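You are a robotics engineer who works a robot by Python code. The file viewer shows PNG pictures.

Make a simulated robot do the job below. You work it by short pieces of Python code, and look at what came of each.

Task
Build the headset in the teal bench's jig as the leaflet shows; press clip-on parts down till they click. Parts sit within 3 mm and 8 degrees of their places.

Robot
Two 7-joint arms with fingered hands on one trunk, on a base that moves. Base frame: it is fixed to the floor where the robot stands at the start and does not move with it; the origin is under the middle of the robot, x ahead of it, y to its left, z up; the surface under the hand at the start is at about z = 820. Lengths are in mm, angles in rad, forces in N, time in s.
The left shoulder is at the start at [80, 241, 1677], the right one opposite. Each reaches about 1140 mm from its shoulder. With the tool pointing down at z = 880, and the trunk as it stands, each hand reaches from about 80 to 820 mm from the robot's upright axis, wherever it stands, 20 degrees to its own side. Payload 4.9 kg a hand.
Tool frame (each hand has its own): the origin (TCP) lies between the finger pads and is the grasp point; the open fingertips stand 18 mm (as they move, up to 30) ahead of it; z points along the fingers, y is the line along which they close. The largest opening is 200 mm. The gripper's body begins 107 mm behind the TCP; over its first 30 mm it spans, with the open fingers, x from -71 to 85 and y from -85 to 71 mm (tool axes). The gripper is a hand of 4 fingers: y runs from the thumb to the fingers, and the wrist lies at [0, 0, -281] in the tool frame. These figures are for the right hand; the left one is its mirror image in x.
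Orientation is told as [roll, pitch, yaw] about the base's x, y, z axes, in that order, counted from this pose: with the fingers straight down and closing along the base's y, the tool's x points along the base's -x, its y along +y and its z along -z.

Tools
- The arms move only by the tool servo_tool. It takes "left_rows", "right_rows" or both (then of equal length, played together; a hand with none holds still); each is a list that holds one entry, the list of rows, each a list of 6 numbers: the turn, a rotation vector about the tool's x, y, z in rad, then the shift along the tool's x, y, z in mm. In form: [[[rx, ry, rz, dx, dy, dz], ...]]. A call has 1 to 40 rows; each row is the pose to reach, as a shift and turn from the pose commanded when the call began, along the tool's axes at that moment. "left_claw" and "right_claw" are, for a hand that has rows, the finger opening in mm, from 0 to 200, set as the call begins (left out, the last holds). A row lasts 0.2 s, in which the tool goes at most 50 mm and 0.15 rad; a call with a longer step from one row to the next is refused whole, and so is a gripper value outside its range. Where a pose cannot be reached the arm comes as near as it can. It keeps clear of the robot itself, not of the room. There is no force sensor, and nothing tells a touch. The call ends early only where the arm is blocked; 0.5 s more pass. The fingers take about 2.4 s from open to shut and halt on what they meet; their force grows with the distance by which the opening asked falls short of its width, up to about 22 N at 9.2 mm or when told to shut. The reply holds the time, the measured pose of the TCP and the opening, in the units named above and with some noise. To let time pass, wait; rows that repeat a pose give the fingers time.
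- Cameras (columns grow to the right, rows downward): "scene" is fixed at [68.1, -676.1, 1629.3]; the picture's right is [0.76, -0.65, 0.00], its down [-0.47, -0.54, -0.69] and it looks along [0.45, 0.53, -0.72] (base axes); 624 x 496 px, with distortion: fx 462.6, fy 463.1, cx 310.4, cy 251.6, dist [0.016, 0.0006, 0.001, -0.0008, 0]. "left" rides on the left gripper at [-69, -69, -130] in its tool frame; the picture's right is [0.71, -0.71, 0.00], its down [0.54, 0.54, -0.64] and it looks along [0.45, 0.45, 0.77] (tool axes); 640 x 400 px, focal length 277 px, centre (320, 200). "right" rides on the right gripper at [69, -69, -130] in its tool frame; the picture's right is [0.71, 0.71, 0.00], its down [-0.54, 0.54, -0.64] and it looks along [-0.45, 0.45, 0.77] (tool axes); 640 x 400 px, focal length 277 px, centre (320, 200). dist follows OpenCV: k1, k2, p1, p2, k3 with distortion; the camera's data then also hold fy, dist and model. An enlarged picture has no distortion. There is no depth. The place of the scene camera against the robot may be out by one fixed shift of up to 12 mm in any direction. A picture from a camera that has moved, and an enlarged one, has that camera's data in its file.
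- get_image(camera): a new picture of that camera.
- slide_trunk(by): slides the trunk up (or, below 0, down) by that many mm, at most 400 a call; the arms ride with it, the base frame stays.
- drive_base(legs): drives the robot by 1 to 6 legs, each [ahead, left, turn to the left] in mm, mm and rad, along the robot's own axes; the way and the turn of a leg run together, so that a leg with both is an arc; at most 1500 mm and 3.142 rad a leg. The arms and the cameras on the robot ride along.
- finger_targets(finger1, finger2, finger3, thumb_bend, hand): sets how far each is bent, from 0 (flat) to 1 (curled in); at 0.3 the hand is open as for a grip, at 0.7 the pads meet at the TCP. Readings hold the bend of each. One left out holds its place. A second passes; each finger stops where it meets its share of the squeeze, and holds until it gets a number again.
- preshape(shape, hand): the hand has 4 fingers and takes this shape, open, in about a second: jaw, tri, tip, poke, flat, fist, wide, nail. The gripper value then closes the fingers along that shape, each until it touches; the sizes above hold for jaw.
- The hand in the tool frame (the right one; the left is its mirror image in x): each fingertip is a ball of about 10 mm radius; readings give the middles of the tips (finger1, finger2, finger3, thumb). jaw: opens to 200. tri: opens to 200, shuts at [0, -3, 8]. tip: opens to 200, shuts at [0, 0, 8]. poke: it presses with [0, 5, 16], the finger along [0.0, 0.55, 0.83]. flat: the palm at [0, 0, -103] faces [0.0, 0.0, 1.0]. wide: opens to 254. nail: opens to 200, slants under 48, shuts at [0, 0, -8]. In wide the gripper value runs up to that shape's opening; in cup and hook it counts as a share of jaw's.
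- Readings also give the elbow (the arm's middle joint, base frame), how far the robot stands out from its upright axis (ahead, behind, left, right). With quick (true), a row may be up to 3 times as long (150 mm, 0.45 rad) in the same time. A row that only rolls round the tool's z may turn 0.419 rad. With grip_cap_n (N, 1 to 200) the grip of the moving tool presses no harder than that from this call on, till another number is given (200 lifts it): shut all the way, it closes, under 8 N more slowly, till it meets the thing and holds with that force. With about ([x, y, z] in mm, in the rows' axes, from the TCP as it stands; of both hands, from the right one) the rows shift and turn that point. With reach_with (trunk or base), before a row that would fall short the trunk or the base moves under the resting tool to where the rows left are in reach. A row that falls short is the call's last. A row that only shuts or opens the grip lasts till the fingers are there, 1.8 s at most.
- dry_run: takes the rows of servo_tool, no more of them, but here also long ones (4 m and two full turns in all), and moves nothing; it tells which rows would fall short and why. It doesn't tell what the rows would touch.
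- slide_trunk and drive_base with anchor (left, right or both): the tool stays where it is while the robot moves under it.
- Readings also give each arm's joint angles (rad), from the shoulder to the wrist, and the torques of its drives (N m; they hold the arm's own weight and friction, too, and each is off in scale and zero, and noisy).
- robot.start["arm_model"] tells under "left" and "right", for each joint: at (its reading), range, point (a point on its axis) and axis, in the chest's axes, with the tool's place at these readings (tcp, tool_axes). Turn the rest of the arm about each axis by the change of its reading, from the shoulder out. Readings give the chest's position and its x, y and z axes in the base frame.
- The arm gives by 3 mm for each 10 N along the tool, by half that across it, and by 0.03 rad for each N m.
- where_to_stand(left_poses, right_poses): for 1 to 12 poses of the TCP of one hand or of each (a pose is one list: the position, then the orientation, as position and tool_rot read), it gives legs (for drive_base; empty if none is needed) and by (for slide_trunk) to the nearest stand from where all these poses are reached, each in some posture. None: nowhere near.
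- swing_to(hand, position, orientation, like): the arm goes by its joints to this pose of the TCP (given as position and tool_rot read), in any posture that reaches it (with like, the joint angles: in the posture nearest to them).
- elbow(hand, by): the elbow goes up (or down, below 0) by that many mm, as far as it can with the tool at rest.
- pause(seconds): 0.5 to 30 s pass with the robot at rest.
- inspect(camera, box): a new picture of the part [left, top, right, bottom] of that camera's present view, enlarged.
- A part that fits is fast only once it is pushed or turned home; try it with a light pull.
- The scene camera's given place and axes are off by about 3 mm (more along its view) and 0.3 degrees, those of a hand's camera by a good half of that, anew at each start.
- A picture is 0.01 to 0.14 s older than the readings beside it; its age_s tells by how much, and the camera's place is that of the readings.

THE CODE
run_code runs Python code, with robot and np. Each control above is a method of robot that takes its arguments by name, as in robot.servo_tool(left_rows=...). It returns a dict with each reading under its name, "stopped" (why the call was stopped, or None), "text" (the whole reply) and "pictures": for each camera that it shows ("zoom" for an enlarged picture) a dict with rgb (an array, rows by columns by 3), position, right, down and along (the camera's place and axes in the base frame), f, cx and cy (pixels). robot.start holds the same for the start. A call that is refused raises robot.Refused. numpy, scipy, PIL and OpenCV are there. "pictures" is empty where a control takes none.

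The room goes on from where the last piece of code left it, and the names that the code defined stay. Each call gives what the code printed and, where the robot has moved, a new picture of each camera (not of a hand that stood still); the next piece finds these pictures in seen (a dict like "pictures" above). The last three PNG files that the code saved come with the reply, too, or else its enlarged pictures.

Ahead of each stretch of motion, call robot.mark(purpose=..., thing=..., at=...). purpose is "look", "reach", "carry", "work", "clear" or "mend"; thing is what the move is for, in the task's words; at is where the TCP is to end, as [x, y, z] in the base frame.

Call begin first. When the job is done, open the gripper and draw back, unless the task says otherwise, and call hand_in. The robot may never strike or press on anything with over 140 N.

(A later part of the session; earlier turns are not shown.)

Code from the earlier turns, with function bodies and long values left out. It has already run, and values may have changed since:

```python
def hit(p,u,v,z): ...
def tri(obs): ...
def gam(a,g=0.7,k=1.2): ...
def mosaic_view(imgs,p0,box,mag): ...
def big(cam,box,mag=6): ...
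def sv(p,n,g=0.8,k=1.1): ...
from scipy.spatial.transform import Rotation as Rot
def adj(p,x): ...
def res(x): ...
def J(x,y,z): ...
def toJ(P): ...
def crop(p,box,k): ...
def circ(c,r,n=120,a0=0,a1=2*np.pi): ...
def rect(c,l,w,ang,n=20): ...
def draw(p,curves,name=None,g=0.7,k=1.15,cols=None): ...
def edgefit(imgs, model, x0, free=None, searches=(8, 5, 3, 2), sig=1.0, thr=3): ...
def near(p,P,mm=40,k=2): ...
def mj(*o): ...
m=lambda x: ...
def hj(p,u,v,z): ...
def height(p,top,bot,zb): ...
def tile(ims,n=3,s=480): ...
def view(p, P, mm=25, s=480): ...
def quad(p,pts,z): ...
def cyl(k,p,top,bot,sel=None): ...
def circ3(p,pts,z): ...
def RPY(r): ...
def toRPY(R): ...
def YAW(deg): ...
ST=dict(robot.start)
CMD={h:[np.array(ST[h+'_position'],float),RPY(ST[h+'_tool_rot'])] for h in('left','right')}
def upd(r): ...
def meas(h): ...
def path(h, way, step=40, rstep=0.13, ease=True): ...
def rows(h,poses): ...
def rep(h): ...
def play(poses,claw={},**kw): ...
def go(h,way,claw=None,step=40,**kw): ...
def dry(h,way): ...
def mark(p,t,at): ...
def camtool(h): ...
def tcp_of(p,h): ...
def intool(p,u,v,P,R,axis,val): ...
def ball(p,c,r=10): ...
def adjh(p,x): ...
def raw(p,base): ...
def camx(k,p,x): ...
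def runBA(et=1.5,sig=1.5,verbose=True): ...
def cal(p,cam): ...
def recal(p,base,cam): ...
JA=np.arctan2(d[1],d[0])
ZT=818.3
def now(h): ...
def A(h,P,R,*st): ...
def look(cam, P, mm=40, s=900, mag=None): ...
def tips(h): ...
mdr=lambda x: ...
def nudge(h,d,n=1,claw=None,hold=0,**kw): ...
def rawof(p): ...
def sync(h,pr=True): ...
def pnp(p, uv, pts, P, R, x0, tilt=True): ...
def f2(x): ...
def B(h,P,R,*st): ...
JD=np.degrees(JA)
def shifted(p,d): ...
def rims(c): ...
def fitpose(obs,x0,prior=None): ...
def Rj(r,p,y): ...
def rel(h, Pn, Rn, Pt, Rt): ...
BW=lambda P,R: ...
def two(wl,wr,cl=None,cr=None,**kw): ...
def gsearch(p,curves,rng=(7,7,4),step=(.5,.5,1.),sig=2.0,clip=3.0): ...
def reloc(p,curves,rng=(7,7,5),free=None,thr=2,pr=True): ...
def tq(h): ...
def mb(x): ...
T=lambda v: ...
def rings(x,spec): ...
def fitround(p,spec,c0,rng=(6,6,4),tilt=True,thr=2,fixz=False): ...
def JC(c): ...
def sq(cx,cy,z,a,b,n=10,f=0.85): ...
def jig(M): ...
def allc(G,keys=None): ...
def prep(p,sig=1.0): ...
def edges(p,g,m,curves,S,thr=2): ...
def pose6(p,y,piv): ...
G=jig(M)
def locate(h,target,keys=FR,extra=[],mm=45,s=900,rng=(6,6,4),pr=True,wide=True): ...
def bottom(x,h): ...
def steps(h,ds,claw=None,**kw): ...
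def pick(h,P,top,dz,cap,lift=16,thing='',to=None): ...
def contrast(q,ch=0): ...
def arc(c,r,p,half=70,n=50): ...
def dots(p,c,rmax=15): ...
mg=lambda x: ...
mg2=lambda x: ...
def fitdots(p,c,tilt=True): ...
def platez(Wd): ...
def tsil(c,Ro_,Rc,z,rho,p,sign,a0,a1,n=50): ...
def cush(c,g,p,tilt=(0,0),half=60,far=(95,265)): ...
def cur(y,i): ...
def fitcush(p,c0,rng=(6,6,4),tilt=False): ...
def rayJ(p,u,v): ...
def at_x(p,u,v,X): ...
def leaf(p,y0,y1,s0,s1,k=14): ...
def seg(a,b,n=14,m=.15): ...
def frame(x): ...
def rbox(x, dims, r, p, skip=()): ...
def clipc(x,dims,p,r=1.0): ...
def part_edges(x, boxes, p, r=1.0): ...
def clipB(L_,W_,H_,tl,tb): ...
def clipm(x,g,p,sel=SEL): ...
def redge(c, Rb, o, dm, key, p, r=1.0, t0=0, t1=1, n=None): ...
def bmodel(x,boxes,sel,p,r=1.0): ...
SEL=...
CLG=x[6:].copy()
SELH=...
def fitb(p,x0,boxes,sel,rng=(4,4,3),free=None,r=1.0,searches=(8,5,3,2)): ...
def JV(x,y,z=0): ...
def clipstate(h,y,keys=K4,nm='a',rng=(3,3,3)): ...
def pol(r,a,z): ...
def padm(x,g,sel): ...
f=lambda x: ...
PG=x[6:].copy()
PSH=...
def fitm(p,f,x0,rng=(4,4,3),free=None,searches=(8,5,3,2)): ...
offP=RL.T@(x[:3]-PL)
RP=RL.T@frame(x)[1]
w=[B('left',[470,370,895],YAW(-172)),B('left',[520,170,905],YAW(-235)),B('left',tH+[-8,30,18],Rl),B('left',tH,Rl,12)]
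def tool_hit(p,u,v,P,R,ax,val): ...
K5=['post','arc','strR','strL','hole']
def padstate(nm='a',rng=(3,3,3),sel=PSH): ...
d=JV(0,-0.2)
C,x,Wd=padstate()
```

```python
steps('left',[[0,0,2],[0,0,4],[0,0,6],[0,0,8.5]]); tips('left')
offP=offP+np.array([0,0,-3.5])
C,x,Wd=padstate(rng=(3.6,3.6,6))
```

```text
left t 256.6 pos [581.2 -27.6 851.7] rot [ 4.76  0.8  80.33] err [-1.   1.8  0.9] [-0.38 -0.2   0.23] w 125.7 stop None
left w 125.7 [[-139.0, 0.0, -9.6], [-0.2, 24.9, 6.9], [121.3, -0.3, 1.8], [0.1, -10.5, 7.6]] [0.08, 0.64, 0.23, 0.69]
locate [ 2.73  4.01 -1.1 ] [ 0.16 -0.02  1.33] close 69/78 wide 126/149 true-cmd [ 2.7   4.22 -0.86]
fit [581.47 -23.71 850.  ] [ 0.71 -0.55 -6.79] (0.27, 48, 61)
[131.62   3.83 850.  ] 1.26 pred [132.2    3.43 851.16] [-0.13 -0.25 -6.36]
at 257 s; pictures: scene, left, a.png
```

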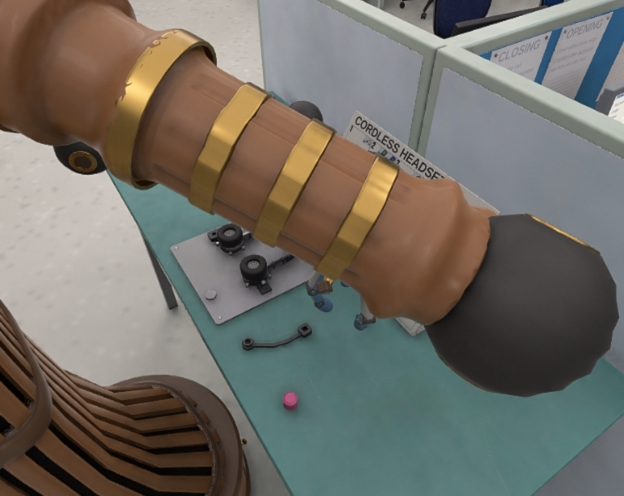

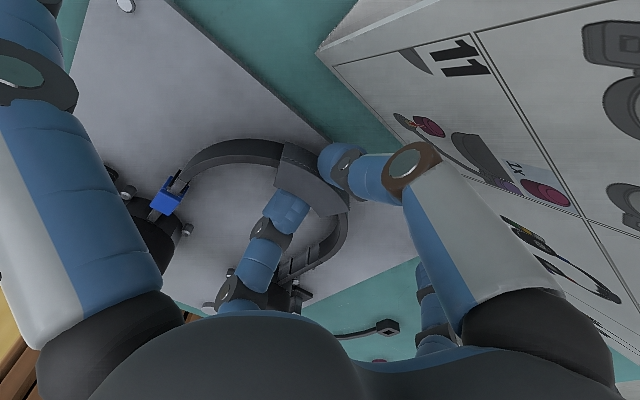

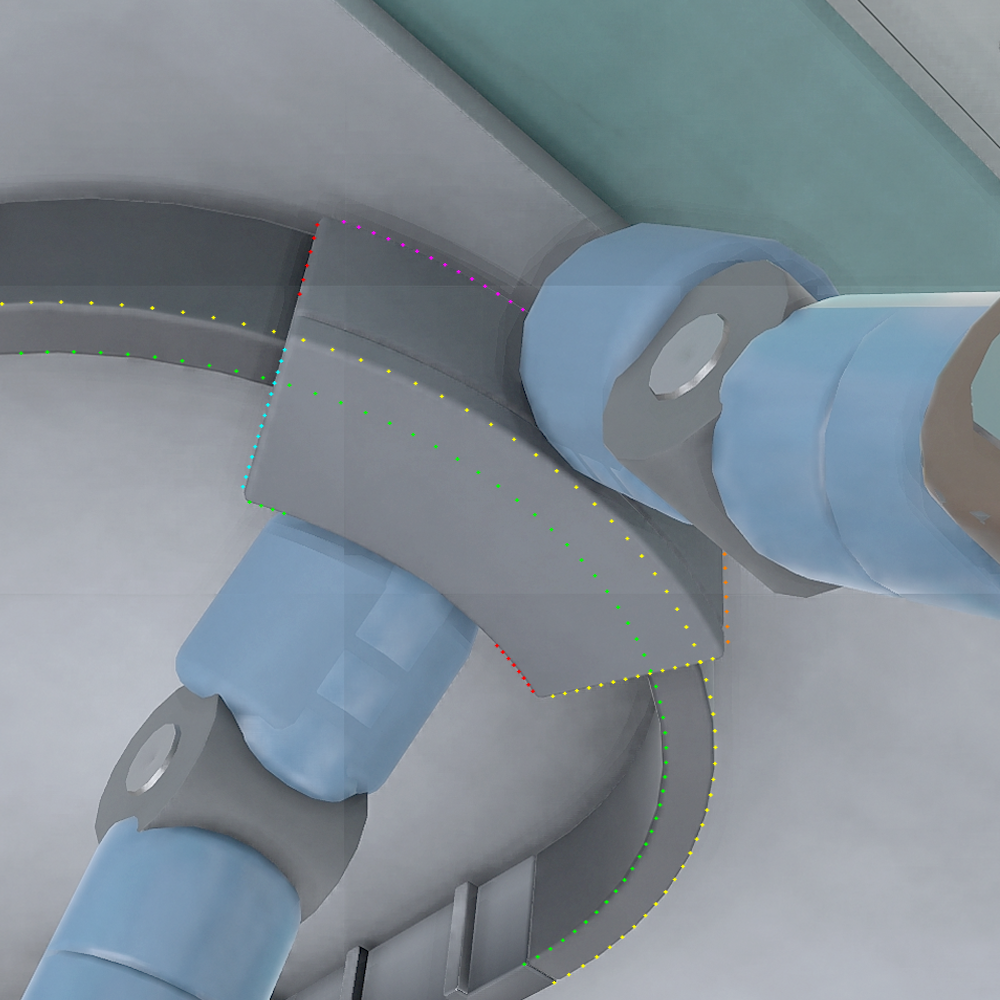

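```python
S2=cal(big('scene',[0,140,320,496],3),'scene'); sv(S2,'a',0.8)
for uv in [(130,215),(200,380),(255,480)]:
    print(toJ(hit(S2,uv[0]*3,(uv[1]-140)*3,ZT)).round(0))
for z in (400,600,700,820,900,1000):
    pass
cs=[circ([-2,-2,z],r,60) for z,r in ((820,200),(820,260))]
draw(S2,cs,'a',0.8)
```

```text
[-188.  310.  818.]
[-224. -229.  818.]
[-221. -444.  818.]
at 257 s; pictures: a.png
```

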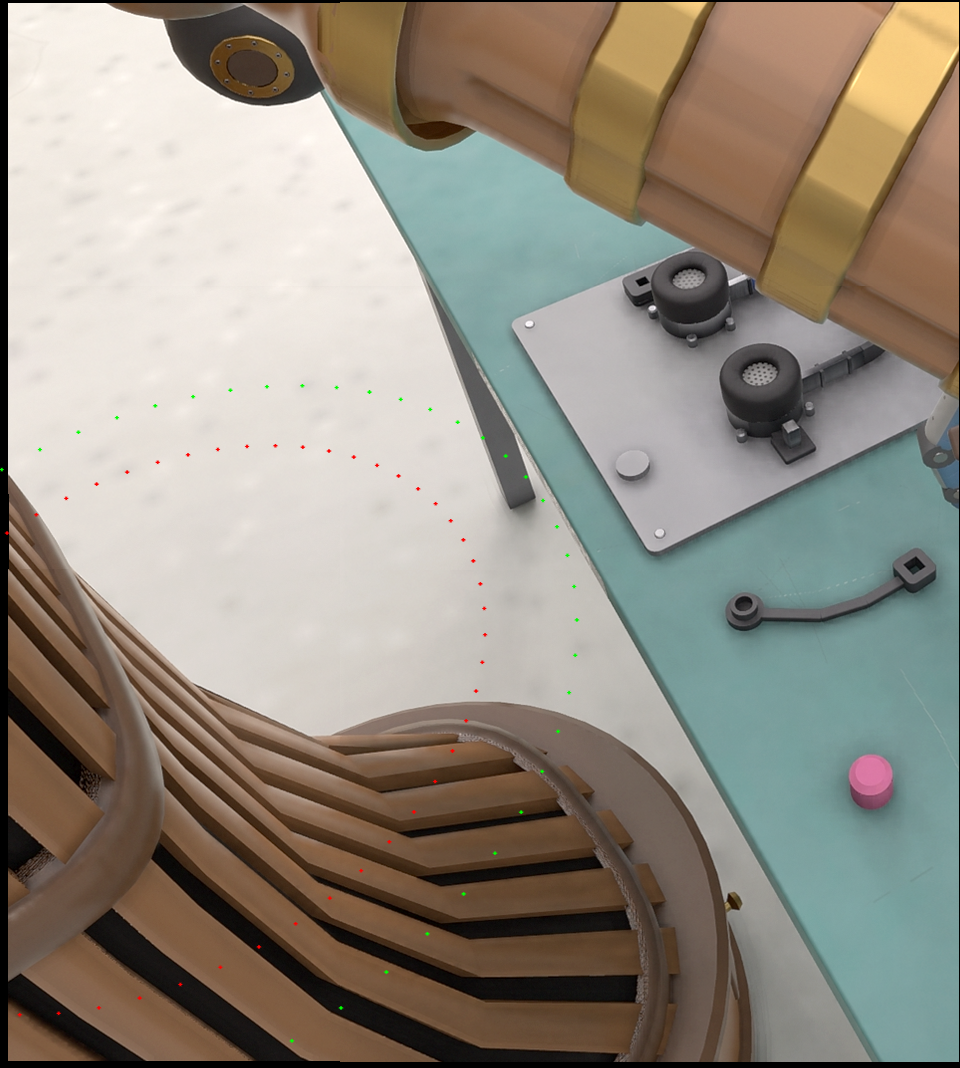

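```python
def at_y(p,u,v,Y):
    o=p['position']; d=hit(p,u,v,o[2]-100)-o; return o+d*(Y-o[1])/d[1]
for uv in [(8,470),(75,570),(163,810),(200,685),(320,735),(480,702),(660,780),(727,930),(750,1040)]:
    print(uv,[at_y(S2,*uv,Y).round(0).tolist() for Y in (-100,0,100)])
def pose(P,R): return [float(a) for a in P]+[float(a) for a in toRPY(R)]
r=robot.where_to_stand(left_poses=[pose([922,455,840],YAW(-179)),pose([887,75,842],YAW(-140)),pose(J(45,-60,848),Rj(0,0,-180)),pose(J(-15,106,850),Rj(0,0,-90))]); print(r['text'])
```

```text
(8, 470) [[11.0, -100.0, 1125.0], [1.0, 0.0, 1039.0], [-10.0, 100.0, 952.0]]
(75, 570) [[8.0, -100.0, 1049.0], [-3.0, 0.0, 949.0], [-14.0, 100.0, 850.0]]
(163, 810) [[-32.0, -100.0, 841.0], [-50.0, 0.0, 706.0], [-68.0, 100.0, 570.0]]
(200, 685) [[22.0, -100.0, 923.0], [13.0, 0.0, 802.0], [4.0, 100.0, 680.0]]
(320, 735) [[58.0, -100.0, 821.0], [55.0, 0.0, 682.0], [53.0, 100.0, 542.0]]
(480, 702) [[151.0, -100.0, 753.0], [165.0, 0.0, 601.0], [179.0, 100.0, 450.0]]
(660, 780) [[255.0, -100.0, 498.0], [287.0, 0.0, 302.0], [319.0, 100.0, 106.0]]
(727, 930) [[276.0, -100.0, 129.0], [312.0, 0.0, -132.0], [348.0, 100.0, -392.0]]
(750, 1040) [[267.0, -100.0, -204.0], [301.0, 0.0, -522.0], [335.0, 100.0, -840.0]]
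legs: [[225.0, 75.0, 0.0]]
by: -200.0
at 257 s; pictures: scene
```

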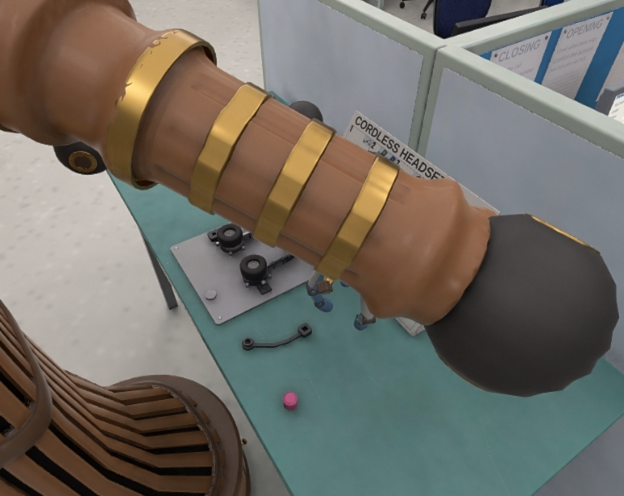

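```python
mark('clear','head pad',[590,190,920])
steps('left',[[0,0,-2],[0,0,-4.3]])
upd(robot.finger_targets(finger2=0.615,thumb_bend=0.655,hand='left')); tips('left')
cl,Rl=CMD['left']
go('left',[(cl+[0,0,14],Rl,14),(cl+[-8,12,48],Rl,36),B('left',[570,90,915],YAW(-258)),B('left',[600,210,920],YAW(-228))]); tips('left')
mark('reach','red clip',[600,210,920])
PL0=np.array(ST['left_position']); PR0=np.array(ST['right_position'])
r=upd(robot.drive_base(legs=[[33.2,158.9,-0.349]],anchor='both')); print(r['text'])
print(np.array(ST['left_position'])-PL0, np.array(ST['right_position'])-PR0)
```

```text
left t 257.2 pos [582.3 -27.9 846.6] rot [ 4.93  0.69 80.33] err [0.1 1.5 0.1] [-0.24 -0.05  0.22] w 125.7 stop None
left w 127.5 [[-139.0, 0.0, -9.6], [0.5, 32.1, 8.3], [121.3, -0.3, 1.8], [-0.5, -23.8, 8.7]] [0.08, 0.61, 0.23, 0.65]
left t 261.3 pos [600.5 211.6 921.5] rot [  0.17   0.17 131.84] err [-0.7  2.7  0.7] [-0.24  0.01 -0.16] w 127.1 stop None
left w 127.1 [[-139.0, 0.0, -9.6], [0.5, 32.1, 8.3], [121.3, -0.3, 1.8], [-0.1, -21.6, 7.8]] [0.08, 0.61, 0.22, 0.65]
t: 265.1
left_position: [602.6, 207.4, 920.8]
left_tool_rot: [0.001, 0.006, 2.296]
left_width: 127.1
left_shape: fingers
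left_bend: [0.08, 0.61, 0.22, 0.65]
left_fingertips: [[-139.0, 0.0, -9.6], [0.5, 32.1, 8.3], [121.3, -0.3, 1.8], [-0.1, -21.6, 7.8]]
left_joint angles: [-0.051, -0.089, 0.054, 2.019, 0.009, -1.922, -2.065]
left_joint torques: [1.4, 12.47, -0.21, 15.96, 0.03, -0.02, -0.12]
left_elbow: [220.0, 349.2, 1097.2]
right_position: [488.6, -311.9, 925.9]
right_tool_rot: [-0.002, 0.003, -0.531]
right_width: 77.7
right_shape: jaw
right_bend: [0.54, 0.54, 0.54, 0.54]
right_fingertips: [[48.9, -0.5, 8.7], [0.1, 49.9, 8.1], [-49.7, -0.4, 8.1], [0.2, -48.3, 8.4]]
right_joint angles: [0.983, 1.314, -2.161, 1.845, 1.119, -1.105, -0.346]
right_joint torques: [-3.05, 27.45, 14.56, 6.83, 0.43, -0.02, -0.37]
right_elbow: [184.5, -510.6, 1409.1]
trunk travel left (down, up): [-564.0, 276.0]
robot x, y, heading: [57.7, 151.0, -0.358]
stands out: [657.0, 300.0, 366.0, 662.0]
chest position: [64.7, 146.6, 1546.1]
chest axes: [[0.9384, -0.3454, -0.0035], [0.3454, 0.9384, 0.0005], [0.0031, -0.0017, 1.0]]
[ 2.1 -4.2 -0.7] [-2.7 -2.4 -0.9]
at 265 s; pictures: scene, left
```

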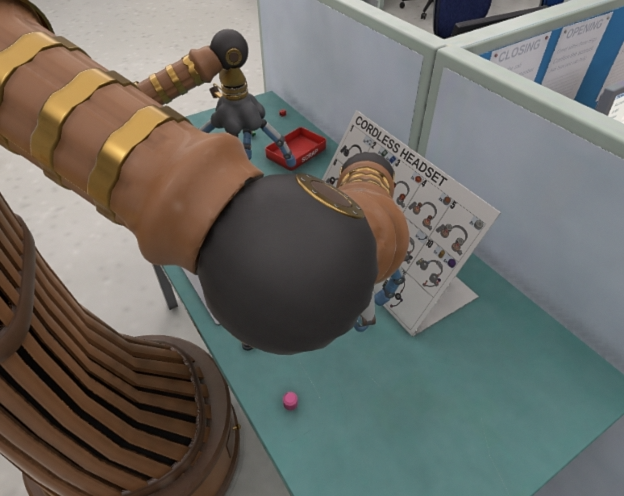

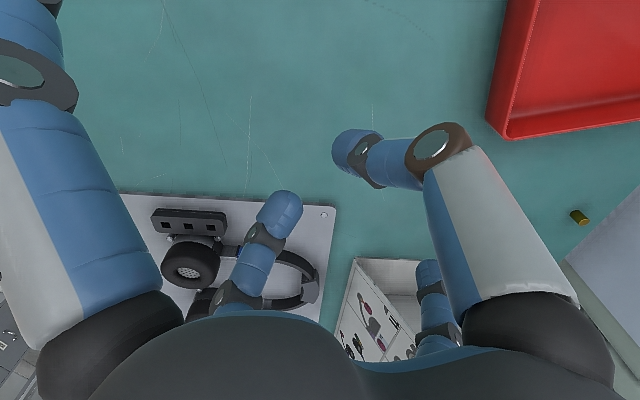

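```python
def rebase(h,dP,dyaw):
    CMD[h]=[CMD[h][0]+np.array(dP),Rot.from_euler('z',dyaw,degrees=True).as_matrix()@CMD[h][1]]
rebase('left',[2.2,-3.6,0],-0.35); rebase('right',[-2.2,-2.2,0],-0.4)
PL,RL=sync('left'); PR,RR=sync('right')
C,Pn,Rn,Wd=locate('left',J(-15,100,840),keys=['hole','strL','arc','plate'],mm=70,s=1000,rng=(4.2,4.2,3)); draw(C,allc(G,['hole','strL','arc','plate']),'a')
Lc=look('left',[887,75,ZT+8],25,700); sv(Lc,'b')
print(hit(cal(seen['left'],'left'),578,217,ZT+8))
```

```text
left now [601.52 207.37 920.16] [  0.02   0.19 131.55] off [-1.85  2.1  -0.69] [-0.16 -0.11 -0.1 ] 0
right now [ 487.99 -312.23  925.66] [ -0.05   0.07 -30.39] off [-0.31  0.27  0.16] [-0.    0.09  0.01] 0
locate [-0.01 -0.5  -0.81] [-0.38  0.16  0.19] close 76/81 wide 163/186 true-cmd [-2.03  2.62 -2.67]
[880.613  76.928 826.3  ]
at 265 s; pictures: a.png, b.png
```

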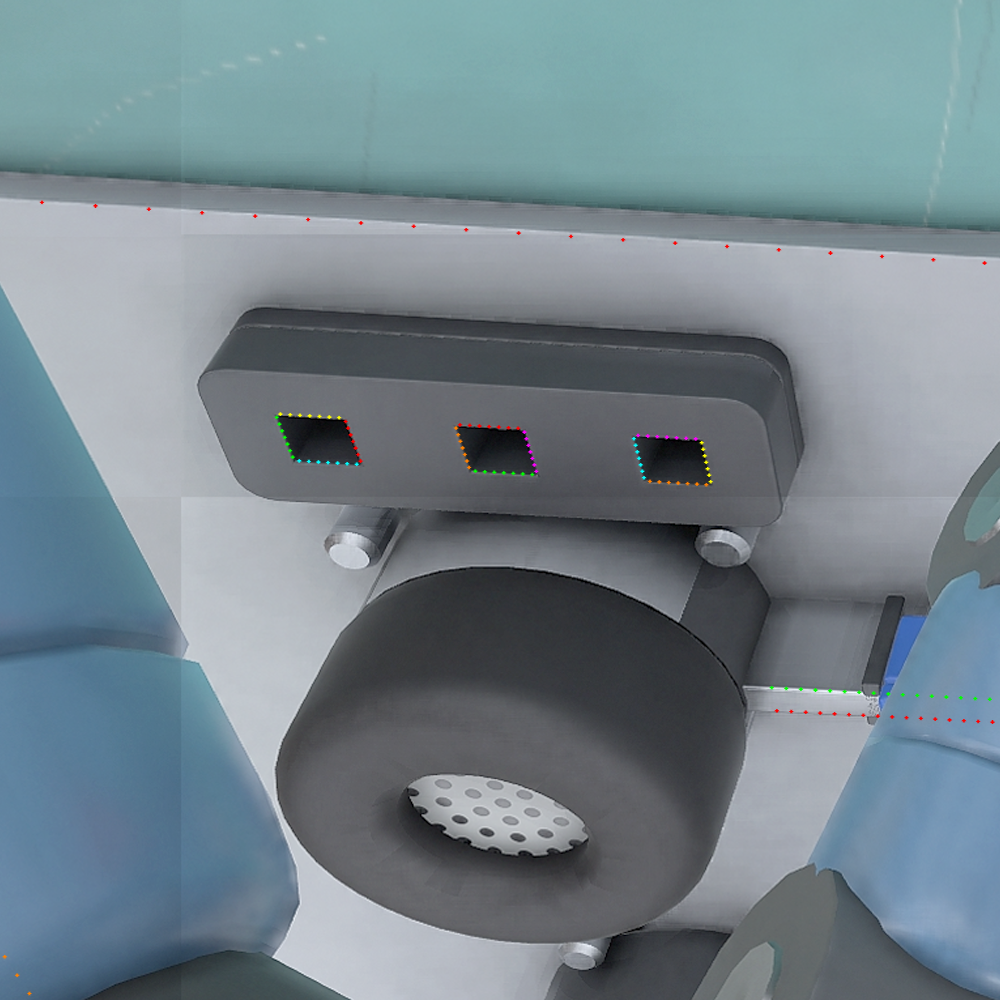

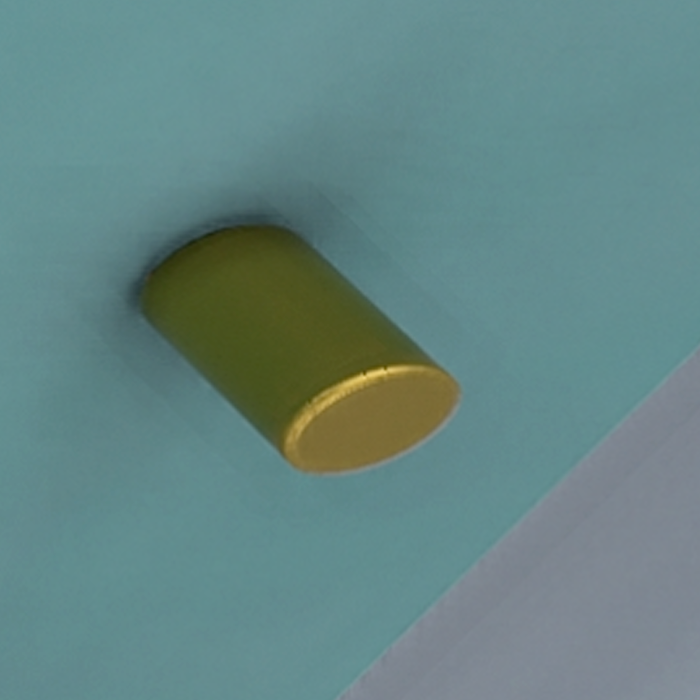

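```python
mark('reach','red clip',[922,455,840])
w=[B('left',[730,370,920],YAW(-200),34),B('left',[850,442,900],YAW(-182),28),B('left',[905,453,880],YAW(-179),15),B('left',[920,454,868],YAW(-179),10)]
r=robot.dry_run(left_rows=rows('left',path('left',w+[B('left',[923,455,839],YAW(-179))]))); print(r['text'])
if 'every row' in r['text']:
    go('left',w,claw=42); tips('left'); print(ST['left_shape'],ST['left_joint angles'])
    PL,RL=sync('left')
    La=look('left',[922,455,ZT+9],26,900); sv(La,'a',0.7)
```

```text
every row is in reach
left fingertips at the last pose, as now bent (base frame): [[784.0, 453.0, 850.0], [923.0, 423.0, 832.0], [1044.0, 457.0, 839.0], [922.0, 477.0, 832.0]]
left t 269.4 pos [920.2 455.5 868.4] rot [   0.17    0.   -179.34] err [-1.   2.6 -0.4] [-0.17 -0.   -0.34] w 41.1 stop None
left w 41.1 [[-31.5, -0.2, 7.9], [-0.2, 30.6, 7.9], [29.7, -0.5, 8.3], [0.5, -31.3, 7.8]] [0.61, 0.62, 0.62, 0.62]
jaw [0.36, 0.635, 0.312, 0.918, -0.178, -1.529, -1.813]
left now [920.2  454.94 868.37] [   0.19   -0.04 -179.28] off [-0.97  2.07 -0.47] [-0.19  0.04 -0.28] 0
at 269 s; pictures: scene, left, a.png
```

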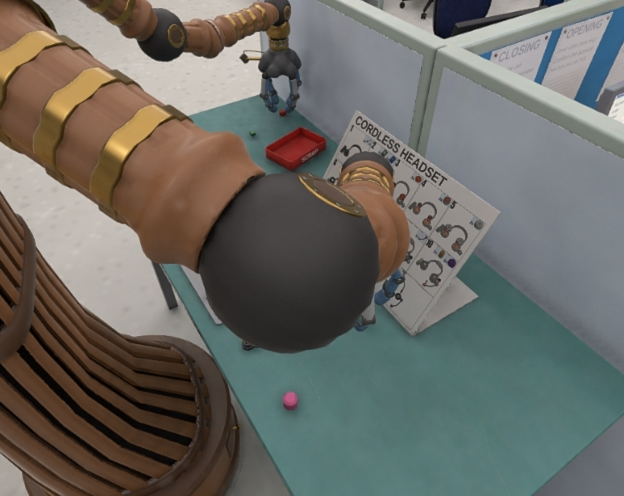

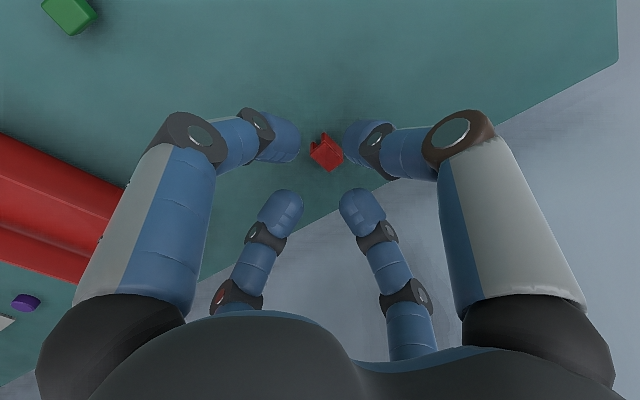

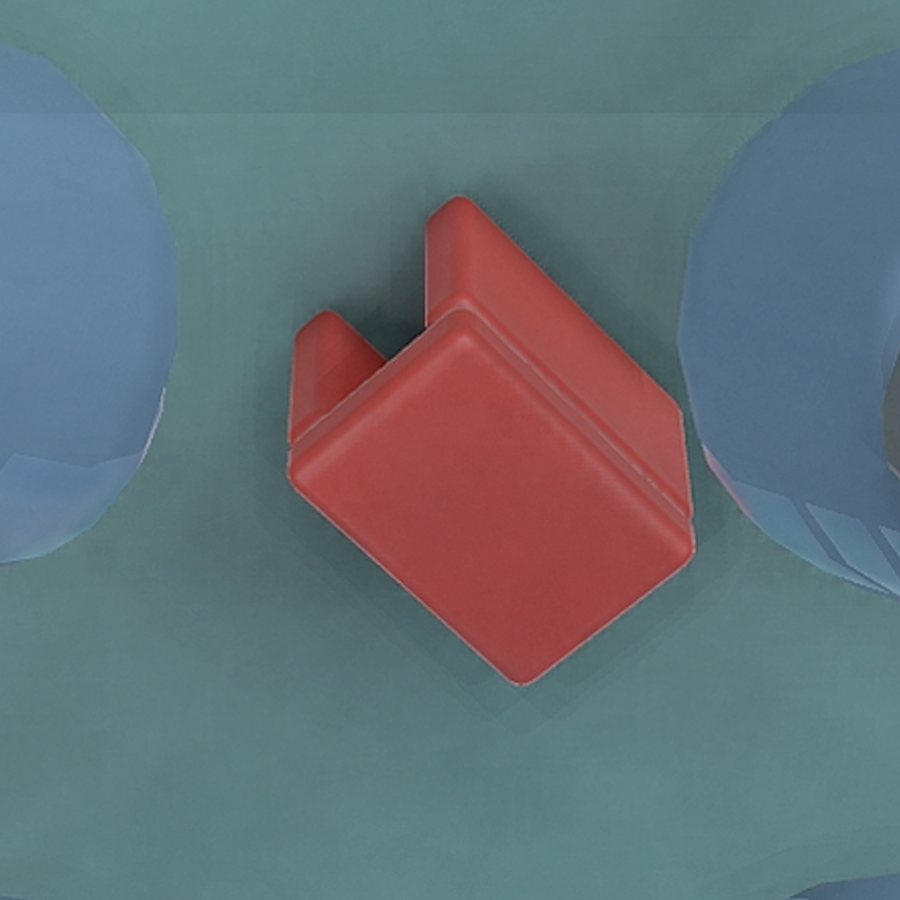

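```python
x,cs=fitb(La,np.r_[924.5,456,ZT+17,0,0,np.radians(1)],clipB(*CLG),SEL,rng=(4,4,3),free=[0,1,2,5]); xr_=x.copy(); print(x[:3]-PL); draw(La,cs,'a')
Lg2=look('left',[773,422,ZT+10],20,800); sv(Lg2,'b',0.7); PLg2=PL.copy()
Lp=look('left',[823,54,ZT+6],25,700); sv(Lp,'c',0.7)
```

```text
fit [922.84 457.46 836.65] [ 0.    0.   -0.63] (0.21, 73, 85)
[  2.632   2.52  -31.721]
at 269 s; pictures: a.png, b.png, c.png
```

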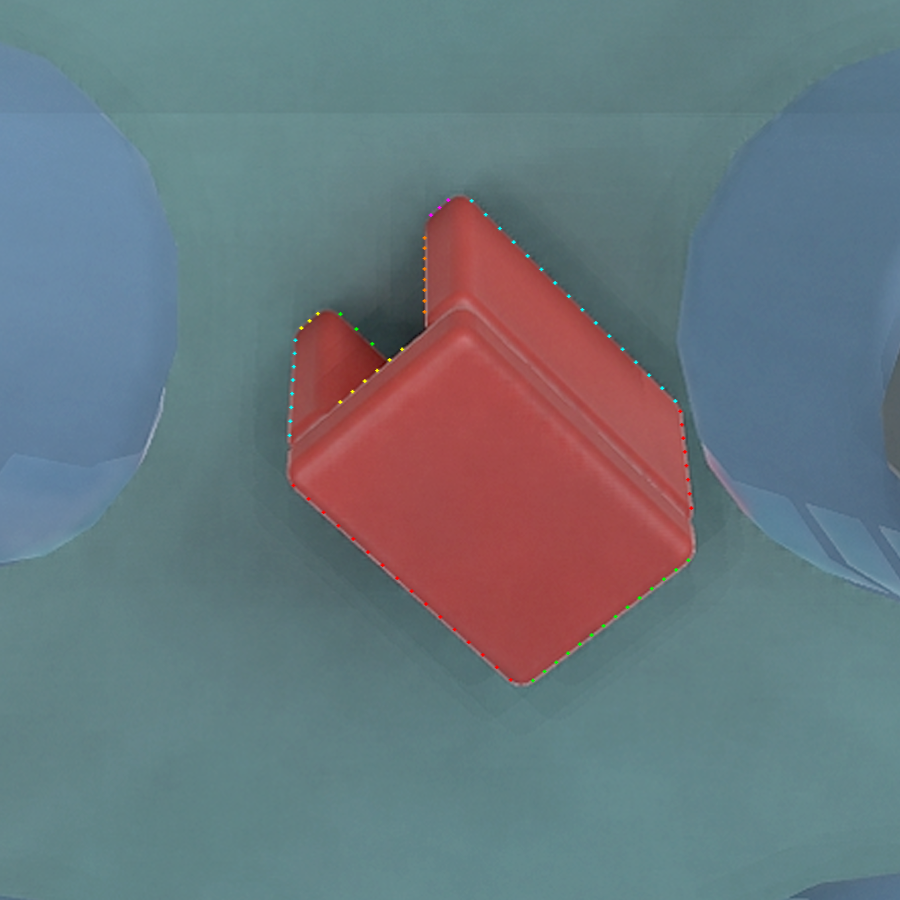

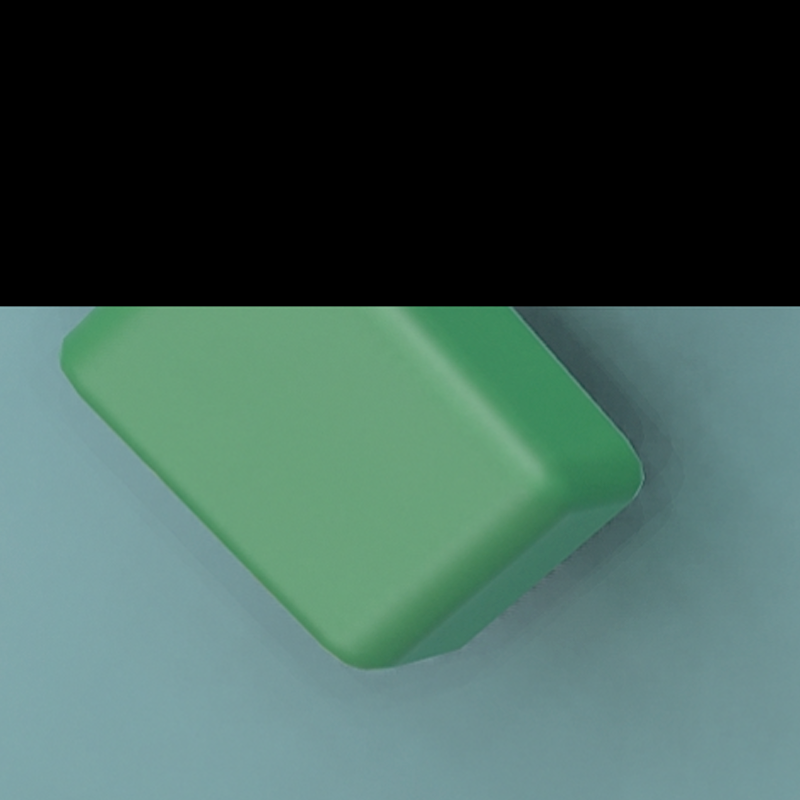

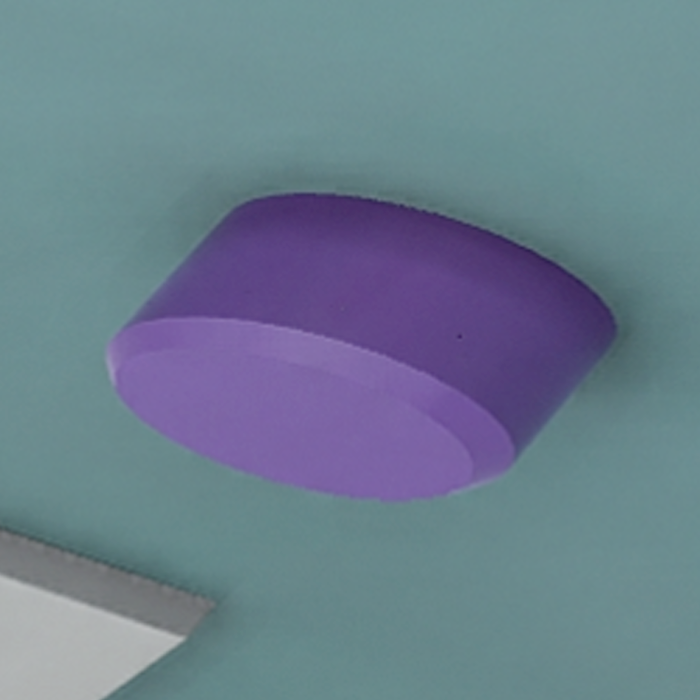

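```python
cl,Rl=CMD['left']
d=np.array([2.9,2.2+3.5,840.6-cl[2]]); Rl2=Rot.from_euler('z',-1.3,degrees=True).as_matrix()@Rl
go('left',[(cl+d+[0,0,18],Rl2,12),(cl+d+[0,0,6],Rl2,6),(cl+d,Rl2,3)]); tips('left')
upd(robot.finger_targets(finger2=0.8,thumb_bend=0.8,hand='left')); tips('left')
mark('carry','red clip',J(45.2,-56.5,850))
steps('left',[[0,0,3],[0,0,9],[-3,0,20],[-14,-3,40],[-40,-10,58],[-70,-22,66]]); tips('left')
PL,RL=sync('left')
La=look('left',PL-[0,0,12],30,900)
x,cs=fitb(La,np.r_[PL+RL@[0,3.5,5],0,0,xr_[5]],clipB(*CLG),SELH,rng=(3,3,2)); print(RL.T@(x[:3]-PL)); draw(La,cs,'a')
```

```text
left t 271.7 pos [922.8 459.  841.7] rot [  0.52   0.17 179.91] err [-1.3  0.4  1.1] [-0.52 -0.17  0.21] w 41.1 stop None
left w 41.1 [[-31.5, -0.2, 7.9], [-0.2, 30.6, 7.9], [29.7, -0.5, 8.3], [0.5, -31.3, 7.8]] [0.61, 0.62, 0.62, 0.62]
left w 17.0 [[-31.5, -0.2, 7.9], [0.0, 20.5, 6.6], [29.7, -0.5, 8.3], [0.3, -7.9, 5.7]] [0.61, 0.67, 0.62, 0.68]
left t 274.8 pos [852.7 438.8 908.2] rot [  0.4    0.23 179.79] err [-1.4  2.2  1.6] [-0.4  -0.23  0.09] w 16.6 stop None
left w 16.6 [[-31.5, -0.2, 7.9], [-0.5, 22.2, 7.2], [29.7, -0.5, 8.3], [-1.0, -6.5, 4.3]] [0.61, 0.65, 0.62, 0.68]
left now [851.85 438.   907.39] [  0.33   0.25 179.7 ] off [-2.22  1.43  0.79] [-0.33 -0.25 -0.  ] 0
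fit [851.41 429.94 903.22] [10.2   0.3  -1.64] (0.18, 53, 55)
[-0.421  8.038  4.223]
at 275 s; pictures: scene, left, a.png
```

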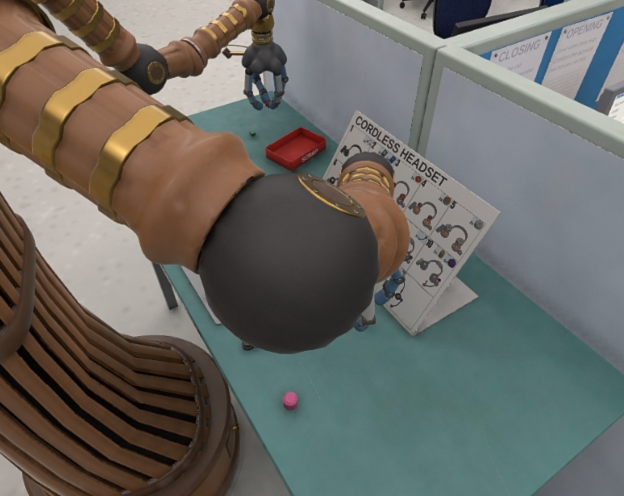

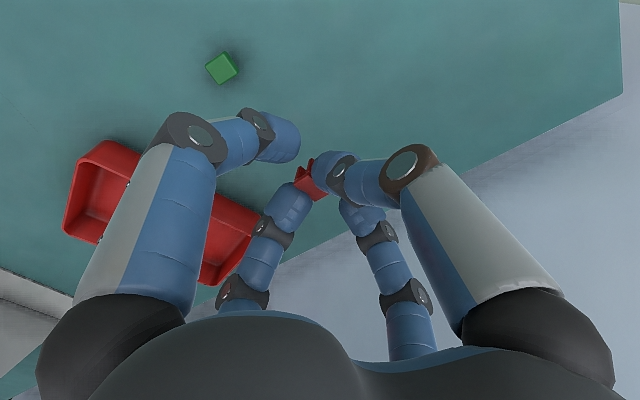

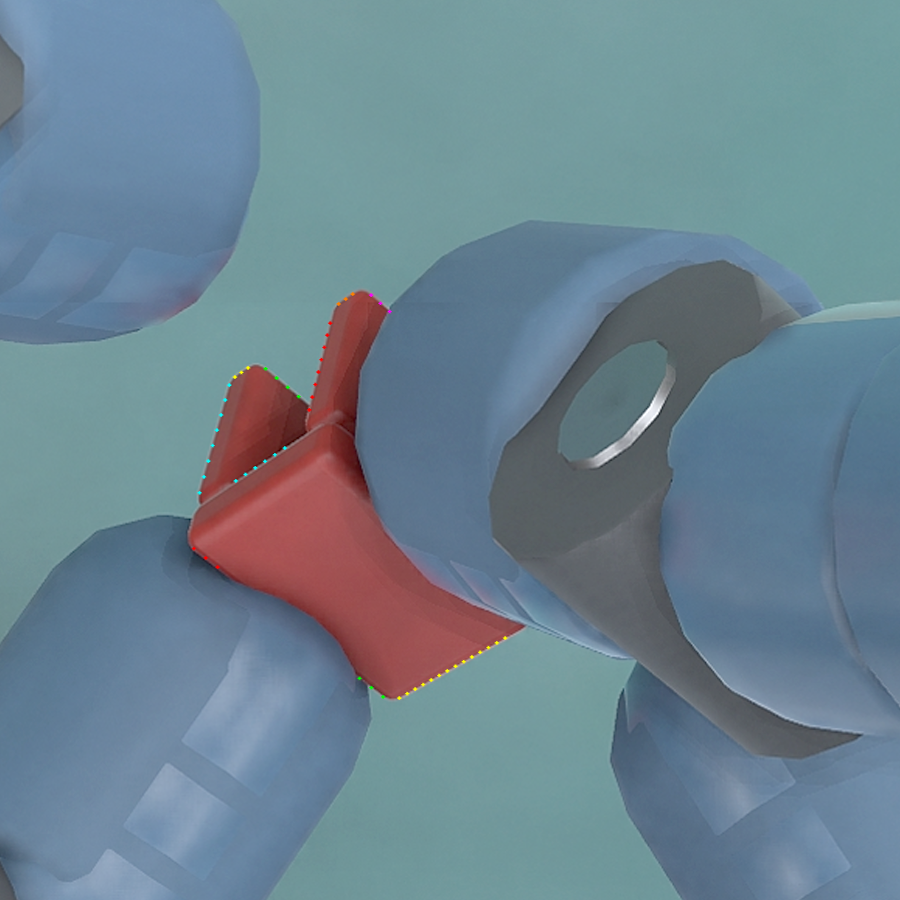

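```python
Lg3=look('left',[773,422,ZT+10],20,800); PLg3=PL.copy(); Lp2=look('left',[823,54,ZT+6],25,700)
upd(robot.finger_targets(finger1=0.0,finger3=0.33,hand='left')); tips('left')
PL,RL=sync('left')
La=look('left',PL-[0,0,12],30,900)
x,cs=fitb(La,x,clipB(*CLG),SELH,rng=(3,3,2)); offC=RL.T@(x[:3]-PL); RC=RL.T@frame(x)[1]; print(offC); draw(La,cs,'a'); sv(Lg3,'b')
Rp=Rot.from_euler('z',JA).as_matrix(); Rl=Rp@RC.T; print(np.degrees(toRPY(Rl)))
tH=J(45.2,-60.2,841.1+16.8+4)-Rl@offC; print(tH)
w=[B('left',[640,330,925],YAW(-182)),B('left',[500,170,925],YAW(-185)),B('left',tH+[-8,40,35],Rl,30),B('left',tH+[-1,6,14],Rl,20),B('left',tH,Rl,8)]
dry('left',w)
```

```text
left w 51.0 [[-64.7, -0.3, 15.1], [-0.5, 22.2, 7.2], [64.4, -0.1, 15.4], [-0.3, -6.4, 5.4]] [0.47, 0.66, 0.47, 0.7]
left now [851.32 438.21 906.92] [  0.37   0.14 179.7 ] off [-2.75  1.64  0.32] [-0.37 -0.14  0.  ] 0
fit [850.88 430.13 903.24] [11.52  0.32 -1.56] (0.19, 52, 54)
[-0.406  8.061  3.731]
[ 11.889   0.208 173.274]
[488.336 -66.446 863.892]
every row is in reach
left fingertips at the last pose, as now bent (base frame): [[422.0, -61.0, 851.0], [484.0, -88.0, 864.0], [551.0, -76.0, 852.0], [488.0, -60.0, 860.0]]
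at 277 s; pictures: scene, left, a.png, b.png
```

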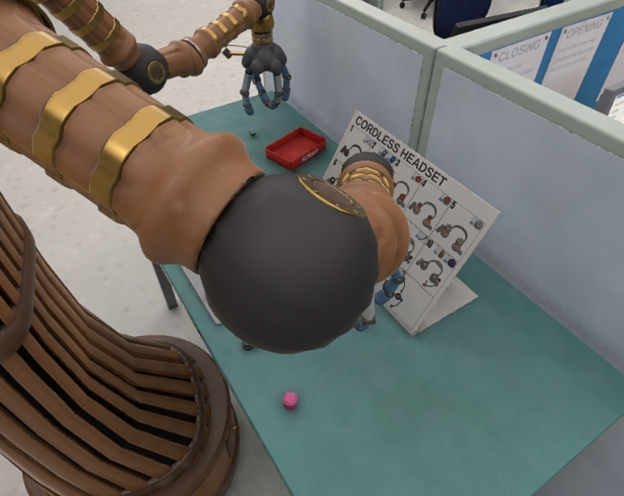

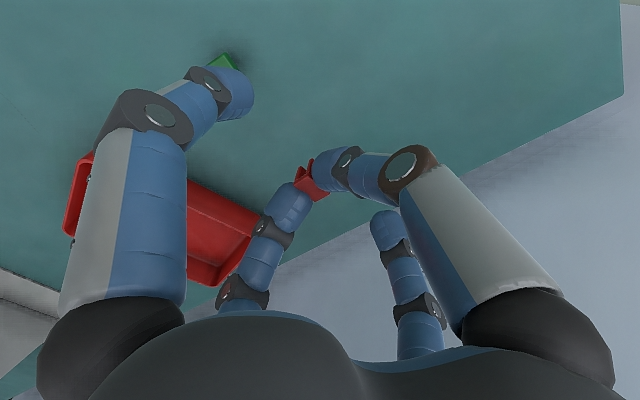

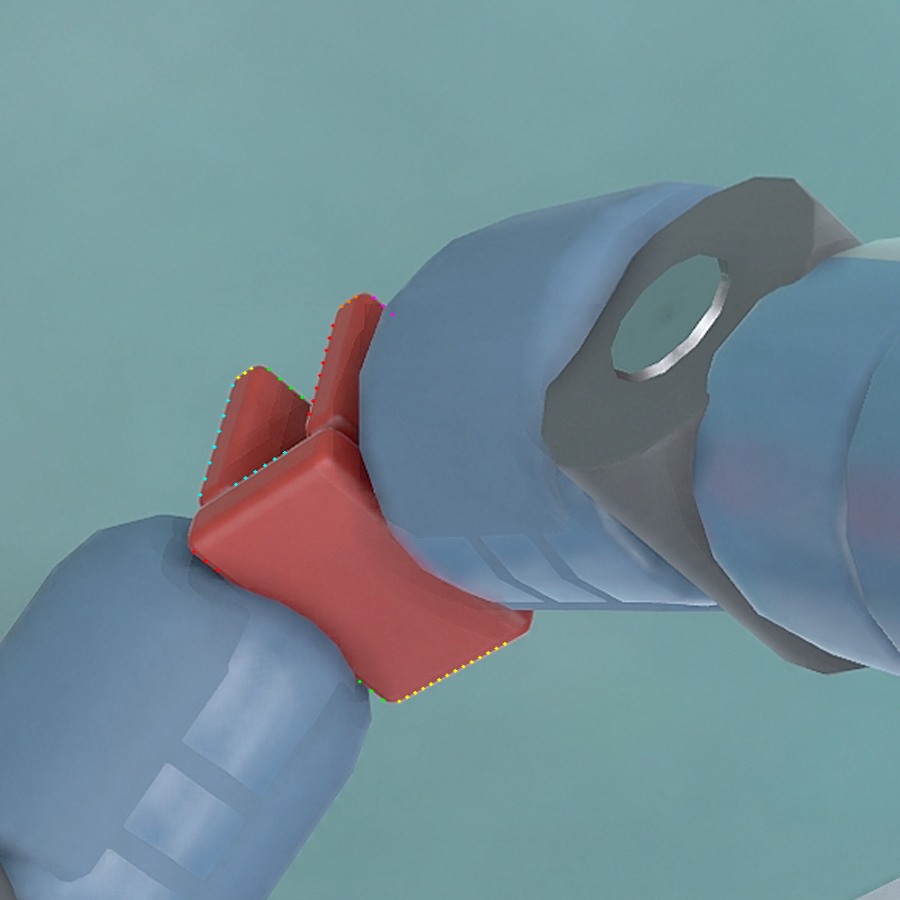

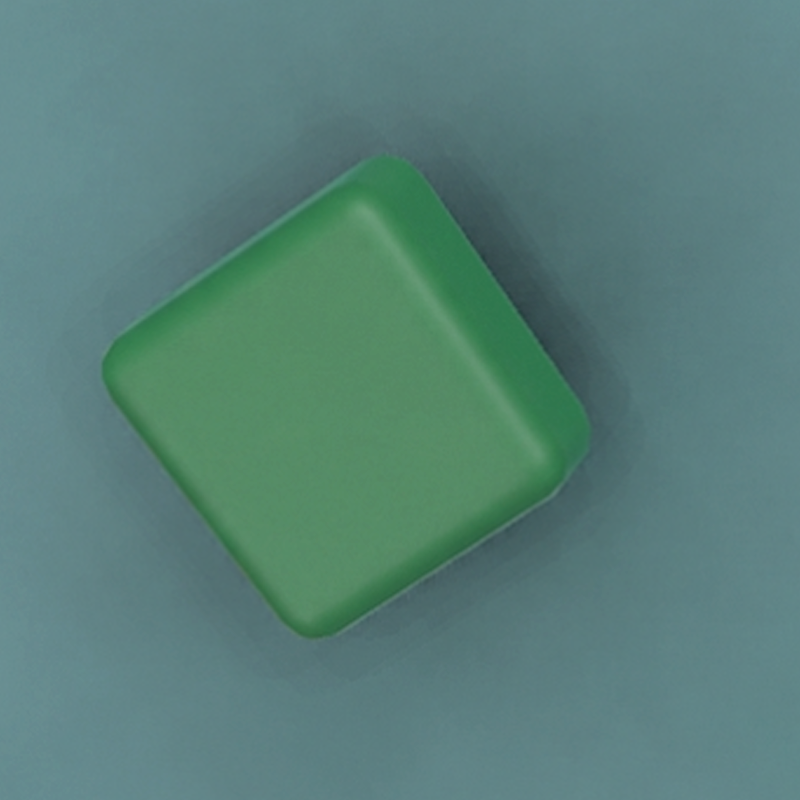

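```python
go('left',w); tips('left')
K6=['post','arc','strR','strL','hole']
C,x=clipstate('left',-60.2,keys=K6,rng=(4.2,4.2,3)); sv(C,'b',0.6)
```

```text
left t 282.3 pos [488.3 -65.6 865. ] rot [ 12.15   0.46 173.43] err [-1.2  2.   0.3] [-0.29 -0.22  0.16] w 98.1 stop None
left w 98.1 [[-113.0, -0.1, 5.2], [-0.3, 22.7, 7.6], [96.8, 0.3, 9.8], [0.4, -5.1, 4.0]] [0.28, 0.65, 0.35, 0.68]
locate [-3.09  0.34 -1.67] [ 0.57 -0.61 -0.05] close 13/15 wide 83/89 true-cmd [-4.53  1.4  -0.16]
fit [483.55 -75.14 862.53] [-0.69 -0.67 -7.72] (0.21, 53, 55)
[ 41.88 -60.82 862.53] 0.34 pred [ 41.87 -60.39 862.53]
at 282 s; pictures: scene, left, a.png, b.png
```

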